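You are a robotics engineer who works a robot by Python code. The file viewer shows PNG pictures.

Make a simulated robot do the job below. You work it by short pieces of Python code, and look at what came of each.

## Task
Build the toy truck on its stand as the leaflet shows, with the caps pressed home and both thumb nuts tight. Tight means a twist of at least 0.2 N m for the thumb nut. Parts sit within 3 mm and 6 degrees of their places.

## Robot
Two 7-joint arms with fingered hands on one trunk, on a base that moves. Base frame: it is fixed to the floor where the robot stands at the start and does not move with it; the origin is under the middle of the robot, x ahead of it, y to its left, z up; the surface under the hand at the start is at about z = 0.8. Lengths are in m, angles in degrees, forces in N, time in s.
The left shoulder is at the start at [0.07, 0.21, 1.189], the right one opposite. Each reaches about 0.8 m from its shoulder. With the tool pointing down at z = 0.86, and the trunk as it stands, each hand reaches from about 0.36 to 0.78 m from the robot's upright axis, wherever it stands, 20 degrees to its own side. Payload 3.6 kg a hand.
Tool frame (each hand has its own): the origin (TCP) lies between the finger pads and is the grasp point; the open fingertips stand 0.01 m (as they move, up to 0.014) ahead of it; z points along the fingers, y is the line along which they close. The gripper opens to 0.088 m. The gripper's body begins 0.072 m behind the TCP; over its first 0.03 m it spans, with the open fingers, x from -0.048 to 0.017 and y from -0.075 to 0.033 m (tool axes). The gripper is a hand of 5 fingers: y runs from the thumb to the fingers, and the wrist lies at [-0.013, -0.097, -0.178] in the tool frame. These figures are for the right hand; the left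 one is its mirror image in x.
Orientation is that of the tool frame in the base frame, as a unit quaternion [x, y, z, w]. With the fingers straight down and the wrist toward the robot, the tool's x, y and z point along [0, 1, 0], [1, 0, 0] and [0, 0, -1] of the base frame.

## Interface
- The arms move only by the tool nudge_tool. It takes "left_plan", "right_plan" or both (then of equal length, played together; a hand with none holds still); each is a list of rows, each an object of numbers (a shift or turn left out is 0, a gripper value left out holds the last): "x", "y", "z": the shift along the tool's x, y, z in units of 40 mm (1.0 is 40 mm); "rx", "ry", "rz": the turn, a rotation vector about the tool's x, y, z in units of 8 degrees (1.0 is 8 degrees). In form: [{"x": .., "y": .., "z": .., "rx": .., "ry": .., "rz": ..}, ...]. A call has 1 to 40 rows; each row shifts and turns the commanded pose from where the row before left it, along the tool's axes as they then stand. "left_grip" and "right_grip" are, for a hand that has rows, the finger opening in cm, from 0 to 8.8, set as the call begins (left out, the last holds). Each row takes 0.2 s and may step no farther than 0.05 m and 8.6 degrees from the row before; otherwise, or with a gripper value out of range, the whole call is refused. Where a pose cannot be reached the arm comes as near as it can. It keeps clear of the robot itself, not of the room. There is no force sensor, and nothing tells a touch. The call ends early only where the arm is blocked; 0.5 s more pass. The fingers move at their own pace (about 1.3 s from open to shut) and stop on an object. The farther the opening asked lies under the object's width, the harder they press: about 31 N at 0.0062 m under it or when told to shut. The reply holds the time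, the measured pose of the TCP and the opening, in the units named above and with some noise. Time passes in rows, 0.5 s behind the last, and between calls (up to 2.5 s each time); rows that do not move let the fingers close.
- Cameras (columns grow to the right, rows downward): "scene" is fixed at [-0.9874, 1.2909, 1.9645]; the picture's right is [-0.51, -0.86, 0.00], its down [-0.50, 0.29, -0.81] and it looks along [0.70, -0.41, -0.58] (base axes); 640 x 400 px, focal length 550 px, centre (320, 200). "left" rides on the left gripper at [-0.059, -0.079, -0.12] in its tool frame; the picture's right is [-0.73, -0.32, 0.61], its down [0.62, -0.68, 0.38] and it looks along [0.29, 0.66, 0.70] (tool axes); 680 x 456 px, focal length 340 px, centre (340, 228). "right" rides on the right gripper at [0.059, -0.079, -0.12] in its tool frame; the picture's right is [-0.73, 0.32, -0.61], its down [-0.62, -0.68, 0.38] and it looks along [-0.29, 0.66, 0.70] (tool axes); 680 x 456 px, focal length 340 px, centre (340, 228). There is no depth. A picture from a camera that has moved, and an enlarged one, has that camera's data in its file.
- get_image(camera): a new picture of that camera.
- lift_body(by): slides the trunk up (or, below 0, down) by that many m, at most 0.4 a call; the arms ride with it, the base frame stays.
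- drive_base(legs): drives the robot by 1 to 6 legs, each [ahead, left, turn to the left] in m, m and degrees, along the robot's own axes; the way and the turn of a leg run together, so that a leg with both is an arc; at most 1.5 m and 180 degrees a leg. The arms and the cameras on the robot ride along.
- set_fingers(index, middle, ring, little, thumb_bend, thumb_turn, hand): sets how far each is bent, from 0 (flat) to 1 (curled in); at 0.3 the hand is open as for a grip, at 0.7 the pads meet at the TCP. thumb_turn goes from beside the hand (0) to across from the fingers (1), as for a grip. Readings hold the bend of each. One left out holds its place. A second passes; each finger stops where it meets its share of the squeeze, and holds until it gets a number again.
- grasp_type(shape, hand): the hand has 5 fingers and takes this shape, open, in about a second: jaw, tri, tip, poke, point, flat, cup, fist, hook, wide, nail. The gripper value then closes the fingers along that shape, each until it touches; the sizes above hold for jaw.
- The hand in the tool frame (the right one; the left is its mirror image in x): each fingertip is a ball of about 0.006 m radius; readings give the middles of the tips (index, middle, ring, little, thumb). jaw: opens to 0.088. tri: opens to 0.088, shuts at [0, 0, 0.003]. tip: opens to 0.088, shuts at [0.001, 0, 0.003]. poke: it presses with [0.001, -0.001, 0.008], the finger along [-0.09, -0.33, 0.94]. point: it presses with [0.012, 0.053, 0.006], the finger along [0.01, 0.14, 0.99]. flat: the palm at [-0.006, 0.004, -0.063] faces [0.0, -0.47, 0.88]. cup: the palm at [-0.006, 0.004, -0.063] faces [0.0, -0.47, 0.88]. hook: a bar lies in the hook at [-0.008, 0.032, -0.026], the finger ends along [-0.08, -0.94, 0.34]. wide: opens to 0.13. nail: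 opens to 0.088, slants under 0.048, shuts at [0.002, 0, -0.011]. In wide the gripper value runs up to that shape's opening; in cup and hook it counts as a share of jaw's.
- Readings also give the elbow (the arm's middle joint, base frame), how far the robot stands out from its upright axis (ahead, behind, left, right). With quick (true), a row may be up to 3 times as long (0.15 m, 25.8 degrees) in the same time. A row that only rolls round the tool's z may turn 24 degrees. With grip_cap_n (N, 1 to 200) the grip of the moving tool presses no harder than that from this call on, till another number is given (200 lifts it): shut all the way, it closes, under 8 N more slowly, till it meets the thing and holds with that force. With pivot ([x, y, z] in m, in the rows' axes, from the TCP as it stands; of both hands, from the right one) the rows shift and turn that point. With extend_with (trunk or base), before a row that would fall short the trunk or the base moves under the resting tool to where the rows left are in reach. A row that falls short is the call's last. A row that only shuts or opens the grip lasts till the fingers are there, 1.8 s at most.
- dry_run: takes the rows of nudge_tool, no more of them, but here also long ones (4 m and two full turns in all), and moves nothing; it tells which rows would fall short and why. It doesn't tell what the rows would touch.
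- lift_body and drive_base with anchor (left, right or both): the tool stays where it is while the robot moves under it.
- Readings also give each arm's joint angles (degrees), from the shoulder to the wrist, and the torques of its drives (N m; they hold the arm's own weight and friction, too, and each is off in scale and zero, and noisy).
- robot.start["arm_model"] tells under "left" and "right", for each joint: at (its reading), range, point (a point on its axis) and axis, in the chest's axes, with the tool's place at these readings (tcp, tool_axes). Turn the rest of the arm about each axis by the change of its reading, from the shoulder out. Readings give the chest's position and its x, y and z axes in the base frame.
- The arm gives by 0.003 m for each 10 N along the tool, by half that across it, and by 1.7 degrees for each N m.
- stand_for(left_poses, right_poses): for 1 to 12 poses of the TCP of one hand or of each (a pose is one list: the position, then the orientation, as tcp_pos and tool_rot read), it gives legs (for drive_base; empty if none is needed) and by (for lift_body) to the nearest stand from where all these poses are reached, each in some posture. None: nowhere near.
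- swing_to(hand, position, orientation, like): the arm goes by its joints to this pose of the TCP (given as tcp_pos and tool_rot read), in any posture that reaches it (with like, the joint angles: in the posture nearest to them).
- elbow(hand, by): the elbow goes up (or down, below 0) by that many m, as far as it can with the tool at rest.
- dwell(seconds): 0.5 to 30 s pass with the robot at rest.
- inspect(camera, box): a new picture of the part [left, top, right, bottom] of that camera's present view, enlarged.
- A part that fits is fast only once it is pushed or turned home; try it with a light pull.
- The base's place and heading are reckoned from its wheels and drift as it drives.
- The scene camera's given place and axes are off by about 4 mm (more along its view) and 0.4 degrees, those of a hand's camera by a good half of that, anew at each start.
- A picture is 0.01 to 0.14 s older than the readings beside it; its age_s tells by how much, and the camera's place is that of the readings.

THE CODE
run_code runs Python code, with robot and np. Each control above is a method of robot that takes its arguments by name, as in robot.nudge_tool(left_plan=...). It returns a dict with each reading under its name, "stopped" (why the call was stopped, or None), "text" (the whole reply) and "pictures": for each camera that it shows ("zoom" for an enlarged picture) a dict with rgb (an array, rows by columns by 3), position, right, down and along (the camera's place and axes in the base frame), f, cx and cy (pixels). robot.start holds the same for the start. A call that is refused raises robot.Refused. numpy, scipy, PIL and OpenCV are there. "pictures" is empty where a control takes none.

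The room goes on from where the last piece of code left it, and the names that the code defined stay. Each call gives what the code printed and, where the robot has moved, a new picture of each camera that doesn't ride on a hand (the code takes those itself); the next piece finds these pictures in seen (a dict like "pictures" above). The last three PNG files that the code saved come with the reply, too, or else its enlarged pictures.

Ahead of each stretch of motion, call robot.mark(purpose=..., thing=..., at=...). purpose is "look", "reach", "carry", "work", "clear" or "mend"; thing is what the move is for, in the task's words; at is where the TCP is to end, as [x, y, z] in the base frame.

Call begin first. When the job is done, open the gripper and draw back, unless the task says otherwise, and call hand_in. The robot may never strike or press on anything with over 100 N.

Request:
begin()

```text
The code runs in /workdir/runs/start0.
t: 0.0
left_tcp_pos: [0.3492, 0.4503, 1.1783]
left_tool_rot: [0.707, 0.707, 0.0, 0.001]
left_grip_width: 0.088
left_shape: jaw
left_bend: [0.3, 0.3, 0.3, 0.3, 0.3, 0.97]
left_fingertips: [[-0.0042, 0.0488, 0.0023], [0.0084, 0.05, 0.0026], [0.0223, 0.0501, -0.0003], [0.0356, 0.048, -0.0165], [0.0, -0.0492, 0.0014]]
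left_joint angles: [54.2, 122.0, -35.6, 119.7, 111.4, -63.1, 9.9]
left_joint torques: [0.9, 6.7, 6.07, -2.13, -0.17, 0.48, -0.06]
left_elbow: [-0.036, 0.4784, 1.2944]
right_tcp_pos: [0.5218, 0.0033, 1.0532]
right_tool_rot: [0.707, 0.707, -0.001, 0.0]
right_grip_width: 0.0877
right_shape: jaw
right_bend: [0.3, 0.3, 0.3, 0.3, 0.3, 0.97]
right_fingertips: [[0.0057, 0.0493, 0.0022], [-0.0095, 0.0507, 0.0029], [-0.0234, 0.0499, -0.0001], [-0.036, 0.0484, -0.0162], [-0.0004, -0.0499, 0.0008]]
right_joint angles: [104.0, 21.3, -97.9, 105.7, 64.7, -80.9, 88.0]
right_joint torques: [12.73, 0.92, 6.21, -2.53, -0.46, 0.16, -0.06]
right_elbow: [0.3572, -0.2981, 1.2586]
trunk travel left (down, up): [-0.725, 0.215]
robot x, y, heading: [-0.004, -0.0036, 0.0]
stands out: [0.586, 0.267, 0.549, 0.351]
chest position: [0.0021, 0.0018, 1.1886]
chest axes: [[1.0, 0.0, -0.0019], [0.0, 1.0, -0.0014], [0.0019, 0.0014, 1.0]]
at 0 s; pictures: scene
```

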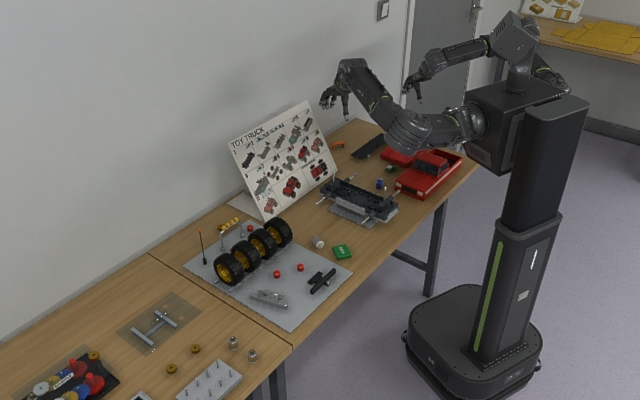

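```python
from PIL import Image
import json
def save(p,name):
    Image.fromarray(np.asarray(p['rgb']).astype(np.uint8)).save(name)
r=robot.inspect(camera='scene',box=[220,95,345,225]); save(r['pictures']['zoom'],'a.png')
print(r['text'])
r=robot.get_image(camera='left'); save(r['pictures']['left'],'b.png')
r=robot.get_image(camera='right'); save(r['pictures']['right'],'c.png')
print(robot.start.keys())
print(robot.start['arm_model'])
```

```text
3.08 times; it has an f, cx and cy of its own
dict_keys(['stopped', 'text', 't', 'left_tcp_pos', 'left_tool_rot', 'left_grip_width', 'left_shape', 'left_bend', 'left_fingertips', 'left_joint angles', 'left_joint torques', 'left_elbow', 'right_tcp_pos', 'right_tool_rot', 'right_grip_width', 'right_shape', 'right_bend', 'right_fingertips', 'right_joint angles', 'right_joint torques', 'right_elbow', 'trunk travel left (down, up)', 'robot x, y, heading', 'stands out', 'chest position', 'chest axes', 'pictures', 'arm_model'])
{'left': {'at': [54.21, 121.98, -35.57, 119.75, 111.35, -63.1, 9.87], 'range': [[-66.0, 170.0], [-23.0, 147.0], [-147.0, 147.0], [2.0, 144.0], [-164.0, 164.0], [-81.0, 81.0], [-172.0, 172.0]], 'point': [[0.0678, 0.1407, 0.0005], [0.0678, 0.2086, 0.0006], [0.0282, 0.2866, 0.0291], [-0.0387, 0.4776, 0.1066], [0.0537, 0.4892, 0.1357], [0.2465, 0.4588, 0.1694], [0.2797, 0.4588, 0.1256]], 'axis': [[0.0, -1.0, -0.0014], [0.5833, -0.0011, 0.8123], [0.4302, -0.8478, -0.3101], [0.2212, 0.432, -0.8743], [-0.9733, 0.1536, -0.1703], [-0.1371, -0.985, -0.1049], [-0.6043, -0.0007, 0.7967]], 'slides': [False, False, False, False, False, False, False], 'tcp': [0.3439, 0.4464, -0.0081], 'tool_axes': [[0.0005, 1.0, 0.0013], [1.0, -0.0005, 0.0032], [0.0032, 0.0013, -1.0]]}, 'right': {'at': [104.05, 21.29, -97.9, 105.68, 64.66, -80.86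, 87.97], 'range': [[-66.0, 170.0], [-23.0, 147.0], [-147.0, 147.0], [2.0, 144.0], [-164.0, 164.0], [-81.0, 81.0], [-172.0, 172.0]], 'point': [[0.0678, -0.144, 0.0001], [0.0678, -0.212, 0.0], [0.1509, -0.2454, 0.0209], [0.3561, -0.2966, 0.0684], [0.3959, -0.2075, 0.0648], [0.4205, -0.0121, 0.0442], [0.4537, -0.012, 0.0004]], 'axis': [[0.0, -1.0, -0.0014], [0.2446, 0.0014, -0.9696], [0.9035, -0.3634, 0.2274], [-0.1939, 0.1267, 0.9728], [0.1239, 0.9868, -0.1038], [0.7966, -0.0365, 0.6035], [0.6039, 0.0012, -0.7971]], 'slides': [False, False, False, False, False, False, False], 'tcp': [0.5178, 0.0008, -0.1333], 'tool_axes': [[0.0001, 1.0, 0.0016], [1.0, -0.0001, 0.0026], [0.0026, 0.0016, -1.0]]}}
at 0 s; pictures: a.png, b.png, c.png
```

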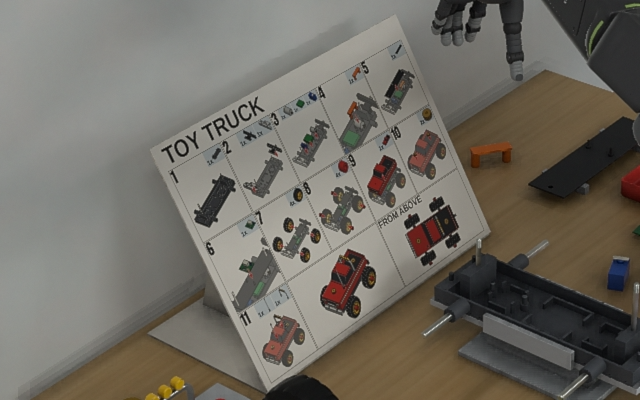

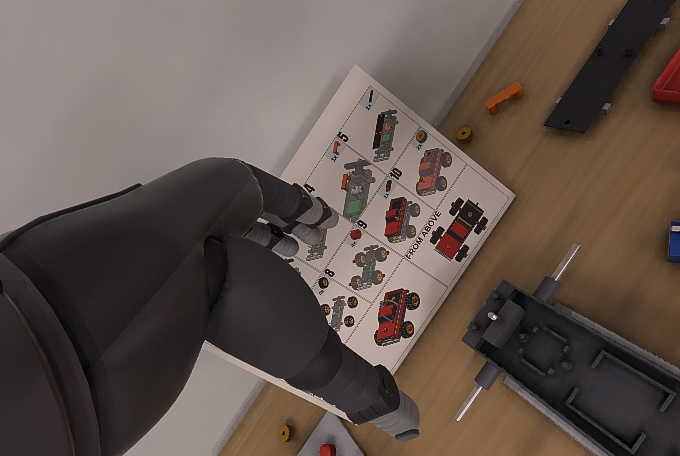

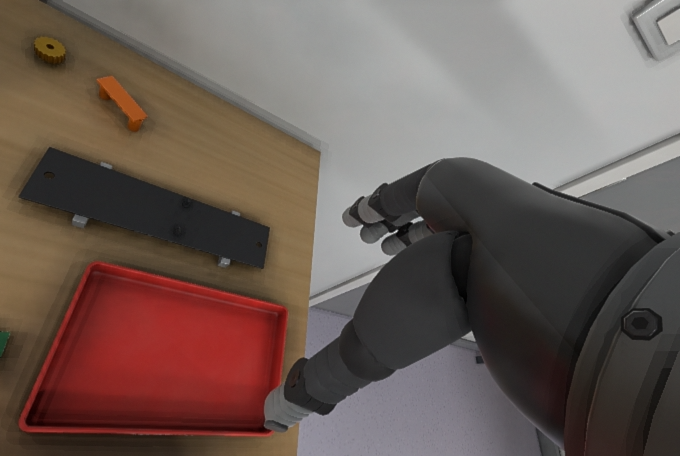

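```python
def zoom(cam,box,name,up=1):
    r=robot.inspect(camera=cam,box=box); p=r['pictures']['zoom']
    im=Image.fromarray(np.asarray(p['rgb']).astype(np.uint8))
    if up!=1: im=im.resize((int(im.width*up),int(im.height*up)),Image.LANCZOS)
    im.save(name); print(r['text'],im.size)
    return p
p=zoom('scene',[225,110,310,165],'a.png',2)
p=zoom('scene',[235,145,330,205],'b.png',2)
p=zoom('scene',[250,165,345,225],'c.png',2)
```

```text
7.27 times; it has an f, cx and cy of its own (1280, 800)
6.67 times; it has an f, cx and cy of its own (1280, 800)
6.67 times; it has an f, cx and cy of its own (1280, 800)
at 0 s; pictures: a.png, b.png, c.png
```

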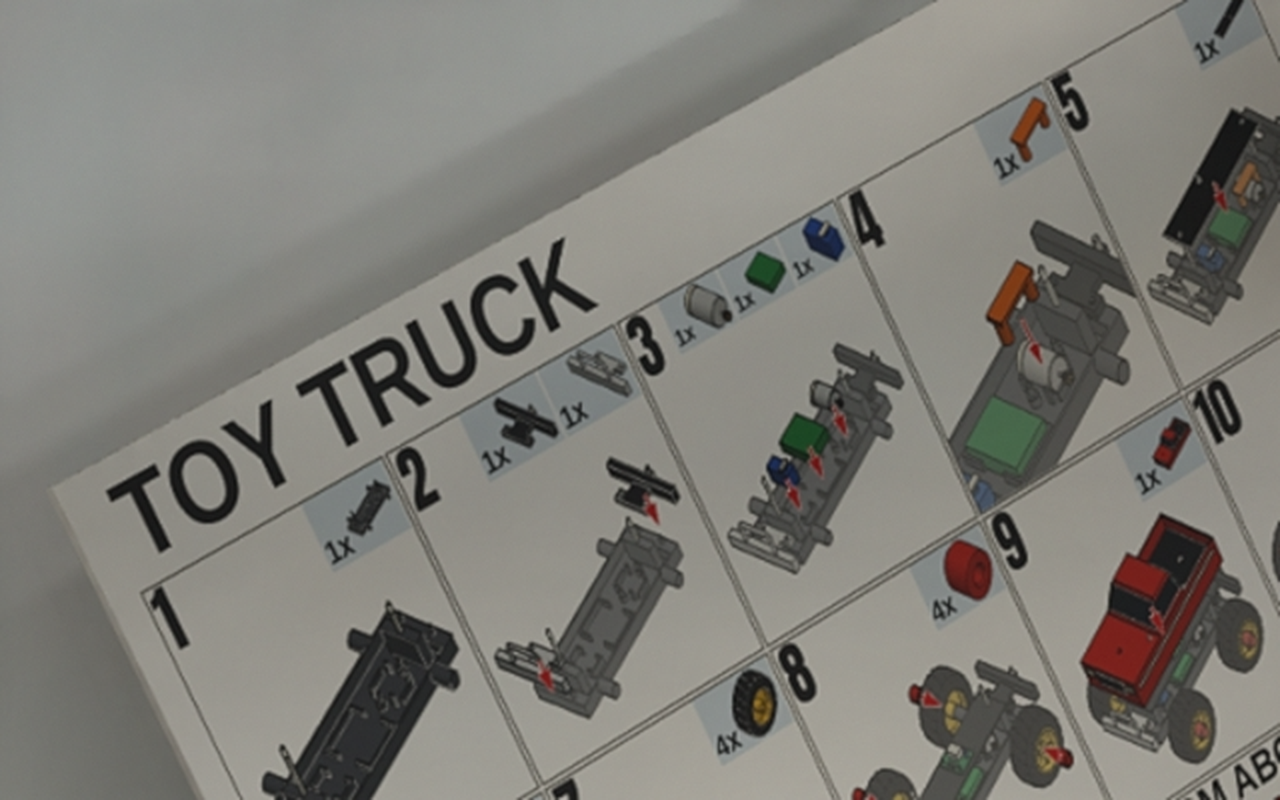

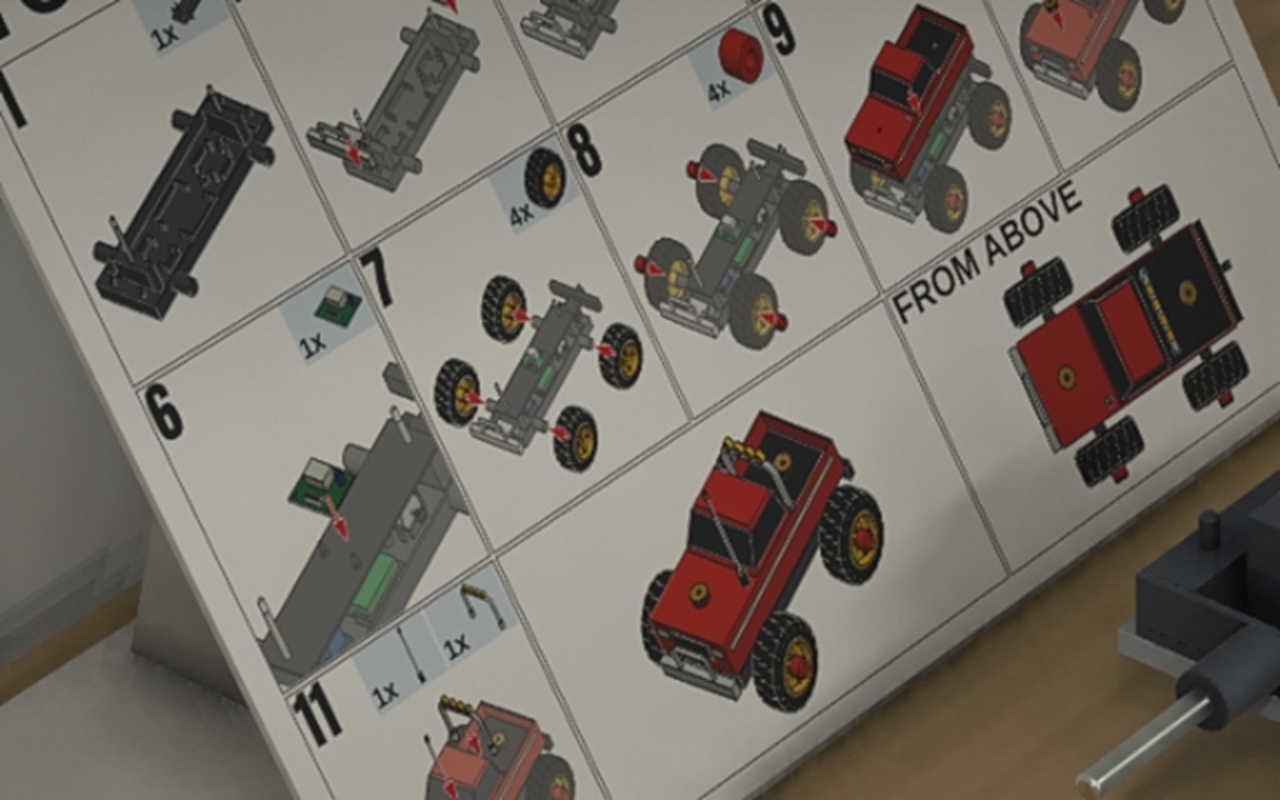

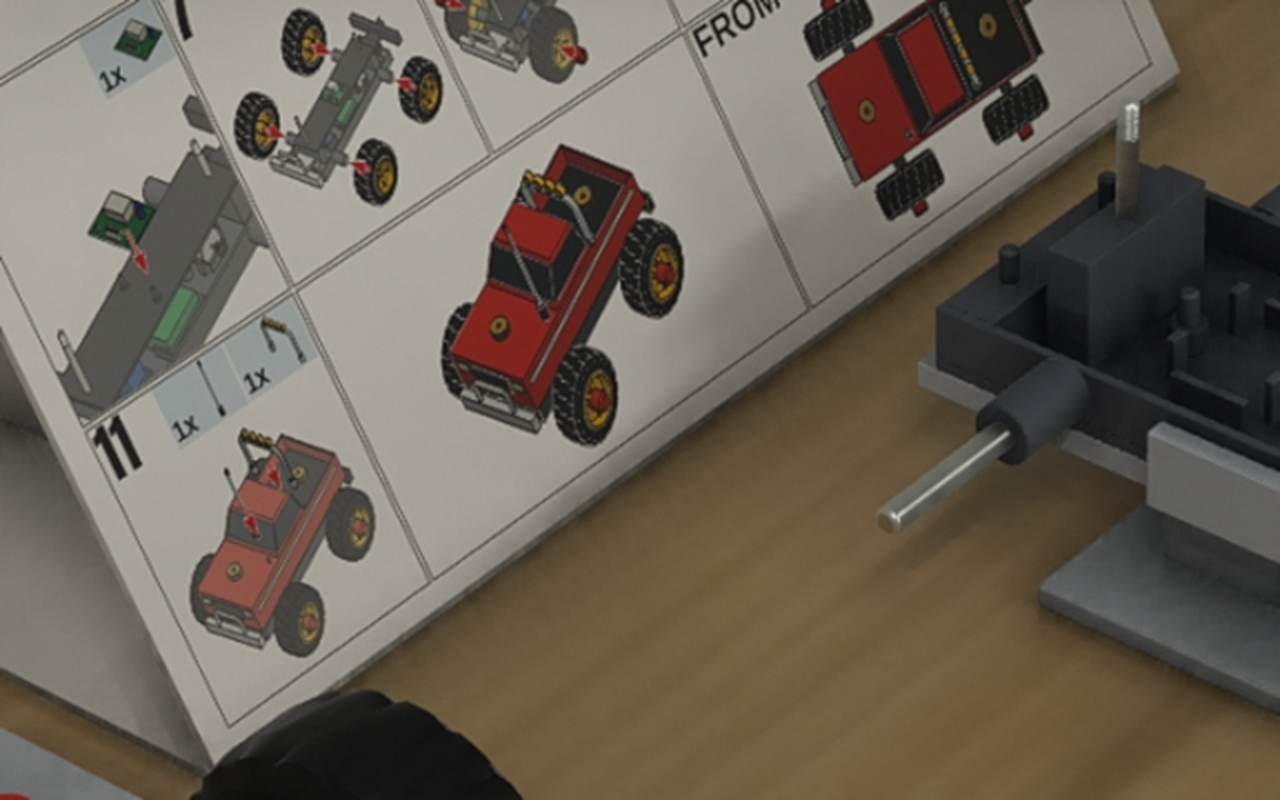

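```python
p=zoom('scene',[310,165,410,228],'a.png',2)
p=zoom('scene',[180,205,300,280],'b.png',2)
p=zoom('scene',[240,230,360,315],'c.png',2)
```

```text
6.35 times; it has an f, cx and cy of its own (1280, 800)
5.33 times; it has an f, cx and cy of its own (1280, 800)
4.71 times; it has an f, cx and cy of its own (1280, 800)
at 0 s; pictures: a.png, b.png, c.png
```

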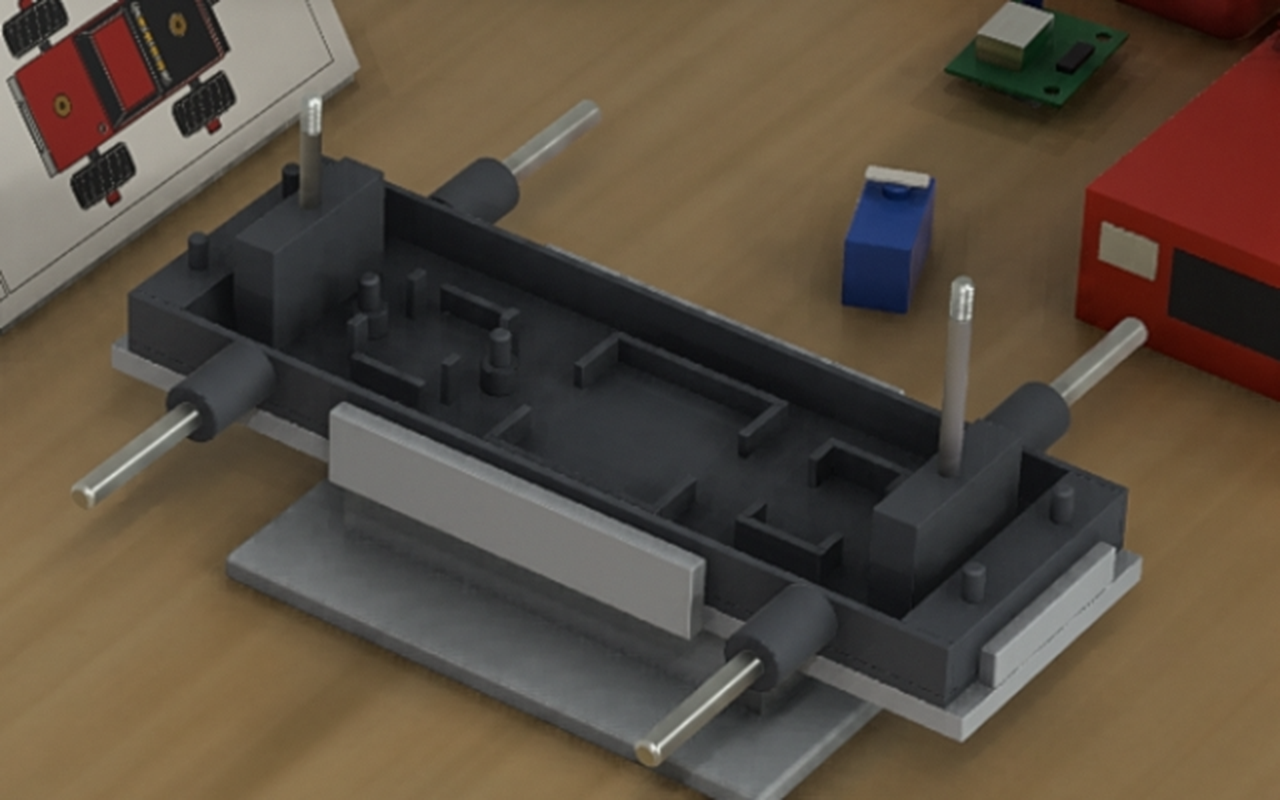

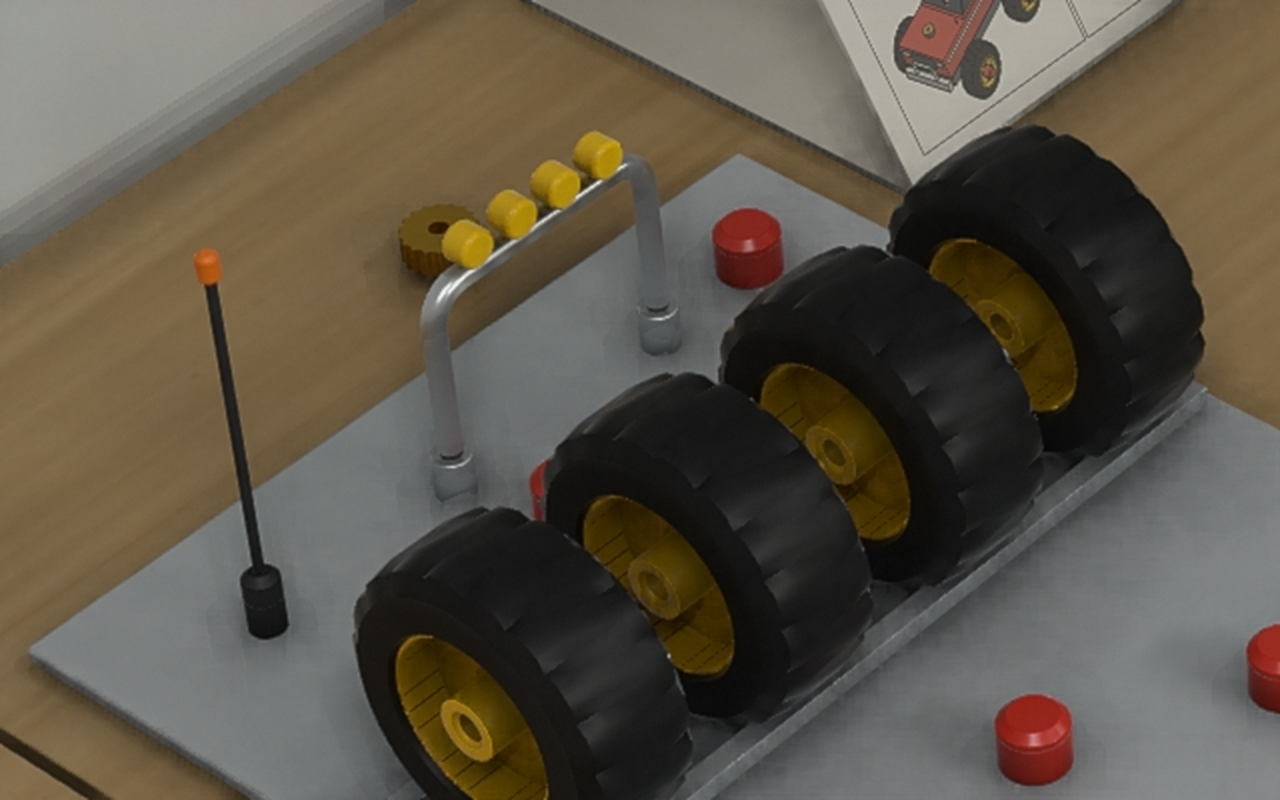

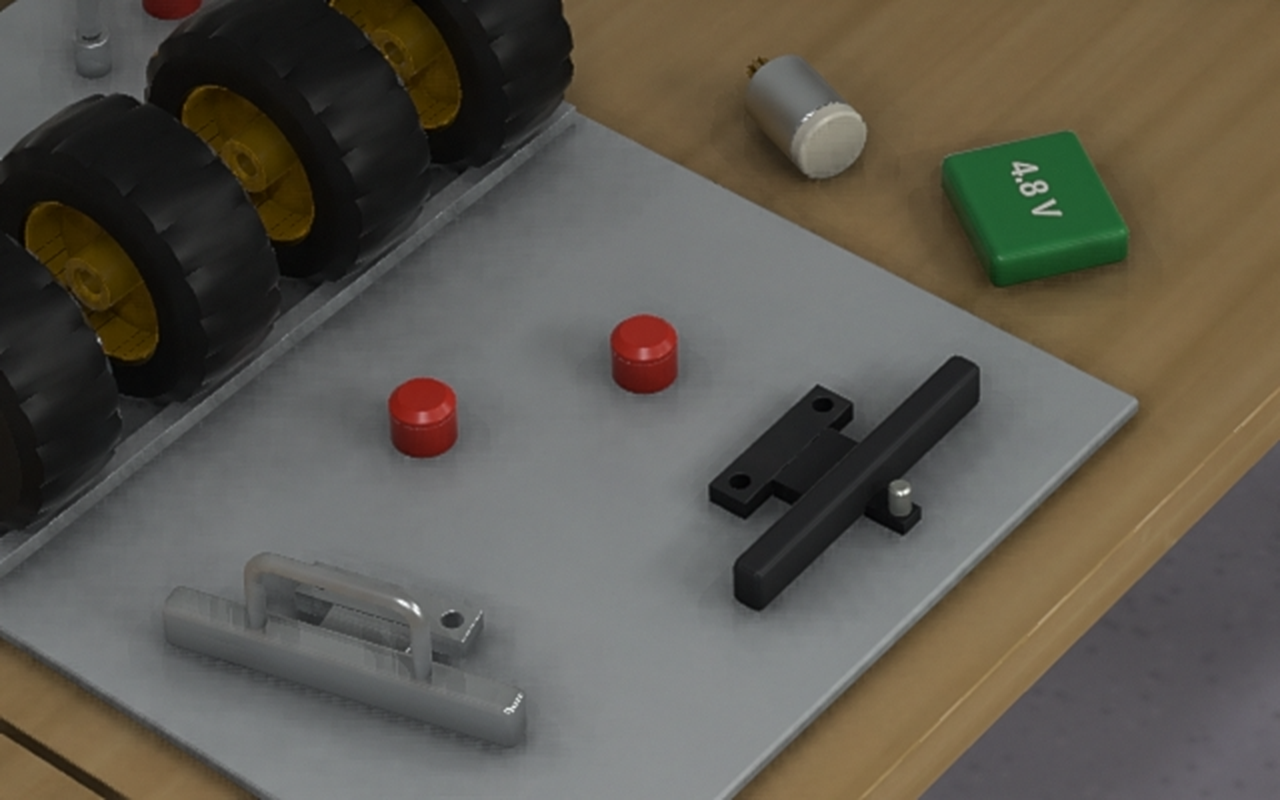

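```python
p=zoom('scene',[320,125,420,190],'a.png',2)
p=zoom('scene',[375,135,480,205],'b.png',2)
p=zoom('scene',[270,95,345,160],'c.png',2)
```

```text
6.15 times; it has an f, cx and cy of its own (1280, 800)
5.71 times; it has an f, cx and cy of its own (1280, 800)
6.15 times; it has an f, cx and cy of its own (1280, 800)
at 0 s; pictures: a.png, b.png, c.png
```

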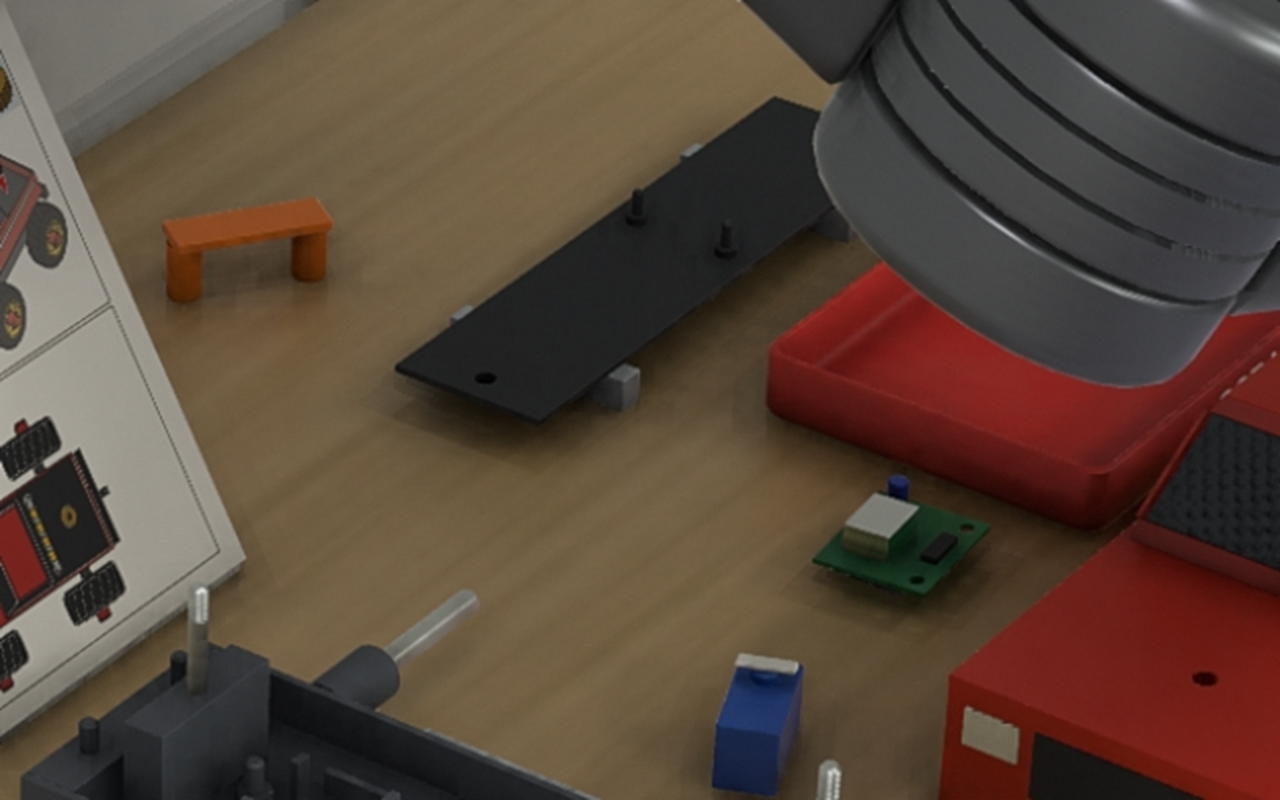

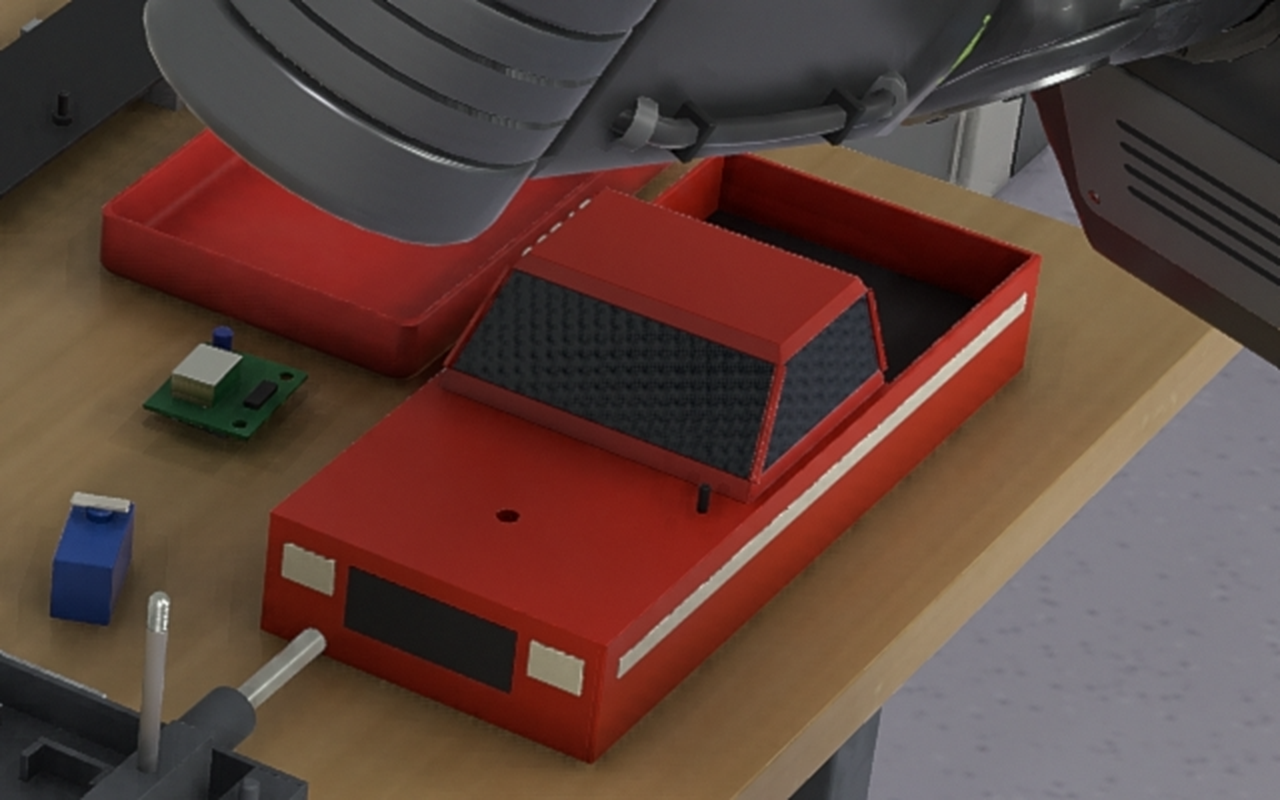

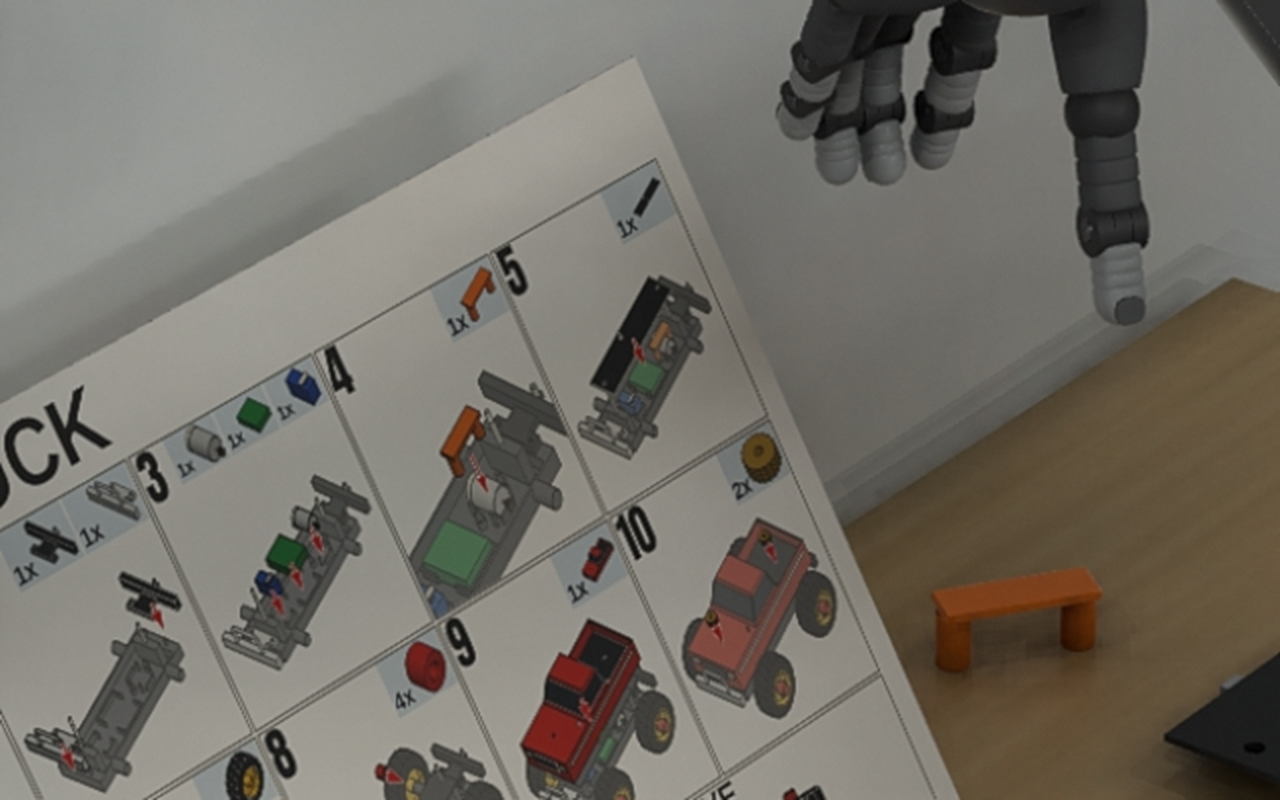

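```python
import time
p=zoom('left',[315,140,405,230],'a.png',2)
p=zoom('left',[345,80,435,170],'b.png',2)
p=zoom('left',[410,185,510,275],'c.png',2)
print({k:(v if k!='rgb' else v.shape) for k,v in p.items()})
```

```text
5.07 times; it has an f, cx and cy of its own (1360, 912)
5.07 times; it has an f, cx and cy of its own (1360, 912)
5.07 times; it has an f, cx and cy of its own (1360, 912)
{'position': array([0.269 , 0.3913, 1.2986]), 'right': array([-0.3245, -0.7264, -0.6059]), 'down': array([-0.6815,  0.6238, -0.3828]), 'along': array([ 0.656 ,  0.2887, -0.6974]), 'f': 1722.7, 'cx': -268.0, 'cy': 217.9, 'age_s': 0.013, 'rgb': (456, 680, 3)}
at 0 s; pictures: a.png, b.png, c.png
```

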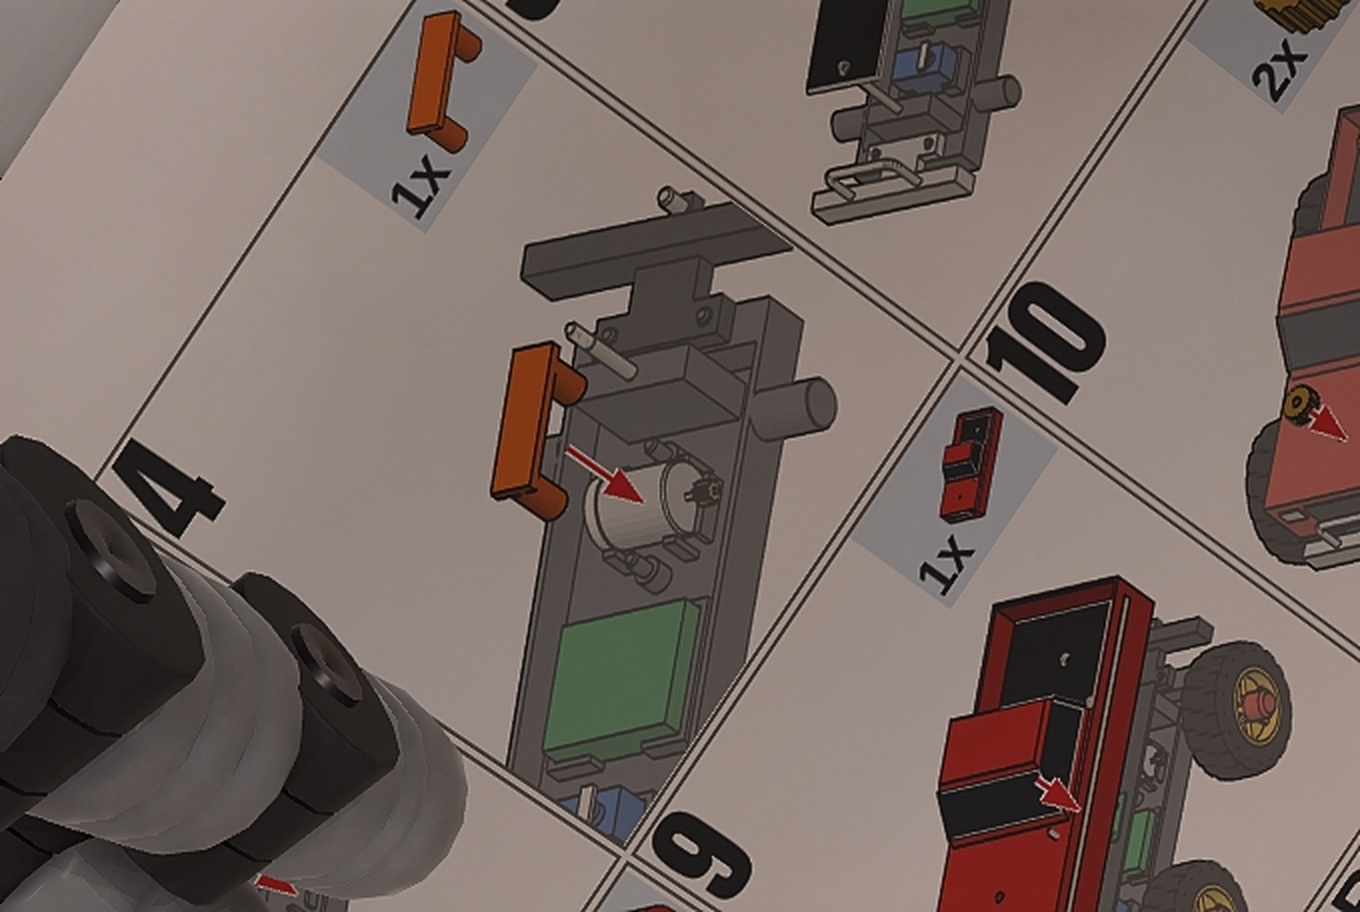

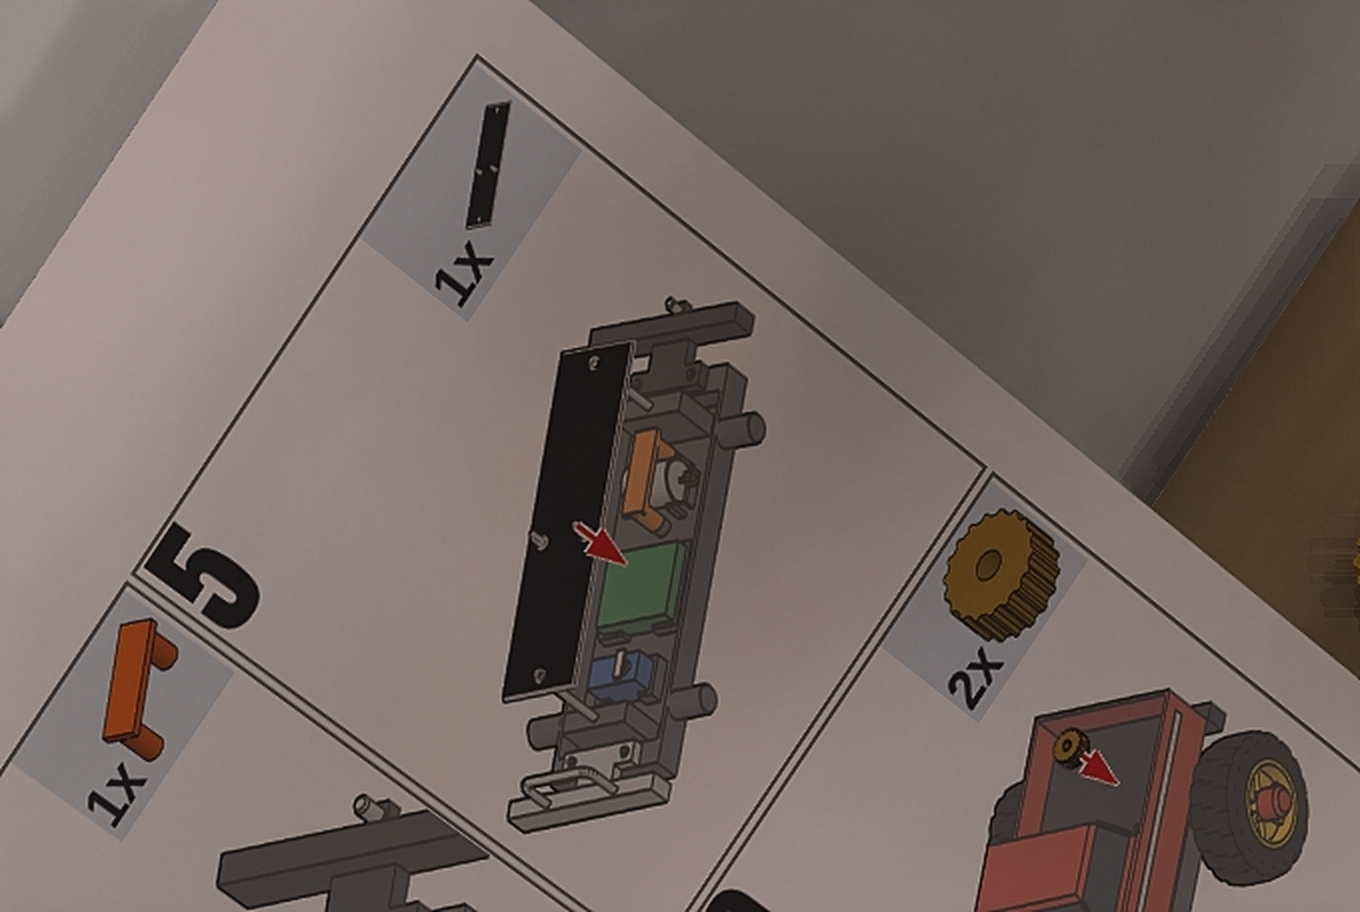

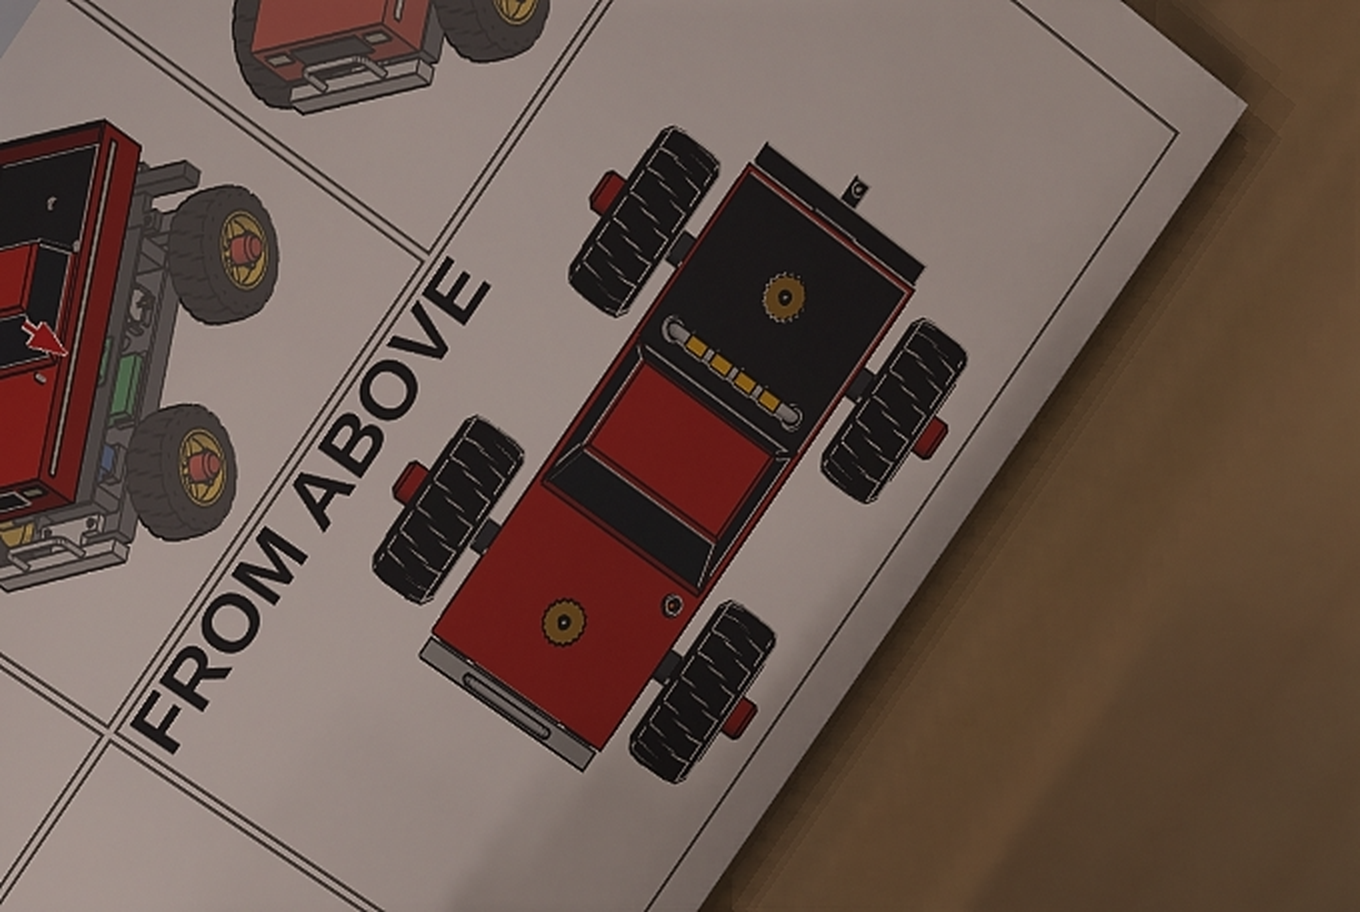

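```python
import pickle, cv2
from scipy.spatial.transform import Rotation as Rot
from scipy.optimize import least_squares
np.set_printoptions(precision=4,suppress=True,linewidth=160)
V={}   # stored views
ST=dict(robot.start)
def Z(cam,box,key,up=2,show=True,gamma=None):
    r=robot.inspect(camera=cam,box=box); p=dict(r['pictures']['zoom'])
    p['cam']=cam; p['up']=up
    if cam!='scene':
        p['tcp']=np.array(ST[cam+'_tcp_pos']); p['rot']=np.array(ST[cam+'_tool_rot'])
    V[key]=p
    if show: showv(key,gamma)
    return p
def showv(key,gamma=None,name=None):
    p=V[key]; a=np.asarray(p['rgb']).astype(np.float32)
    if gamma: a=255*(a/255)**gamma
    im=Image.fromarray(a.clip(0,255).astype(np.uint8))
    up=p['up']
    if up!=1: im=im.resize((int(im.width*up),int(im.height*up)),Image.LANCZOS)
    im.save(name or (key+'.png'))
Z('left',[445,235,605,425],'L0a',gamma=0.6)
Z('left',[560,320,680,456],'L0b',gamma=0.6)
Z('left',[340,260,440,360],'L0c',gamma=0.8)
r=robot.get_image(camera='scene'); print({k:(v if k!='rgb' else v.shape) for k,v in r['pictures']['scene'].items()}); print(r.keys())
```

```text
{'position': array([-0.9874,  1.2909,  1.9645]), 'right': array([-0.5059, -0.8626,  0.    ]), 'down': array([-0.5003,  0.2934, -0.8147]), 'along': array([ 0.7027, -0.4121, -0.5799]), 'f': 549.5, 'cx': 320.0, 'cy': 200.0, 'age_s': 0.03, 'rgb': (400, 640, 3)}
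dict_keys(['stopped', 'text', 'taken', 'pictures'])
at 0 s; pictures: L0a.png, L0b.png, L0c.png
```

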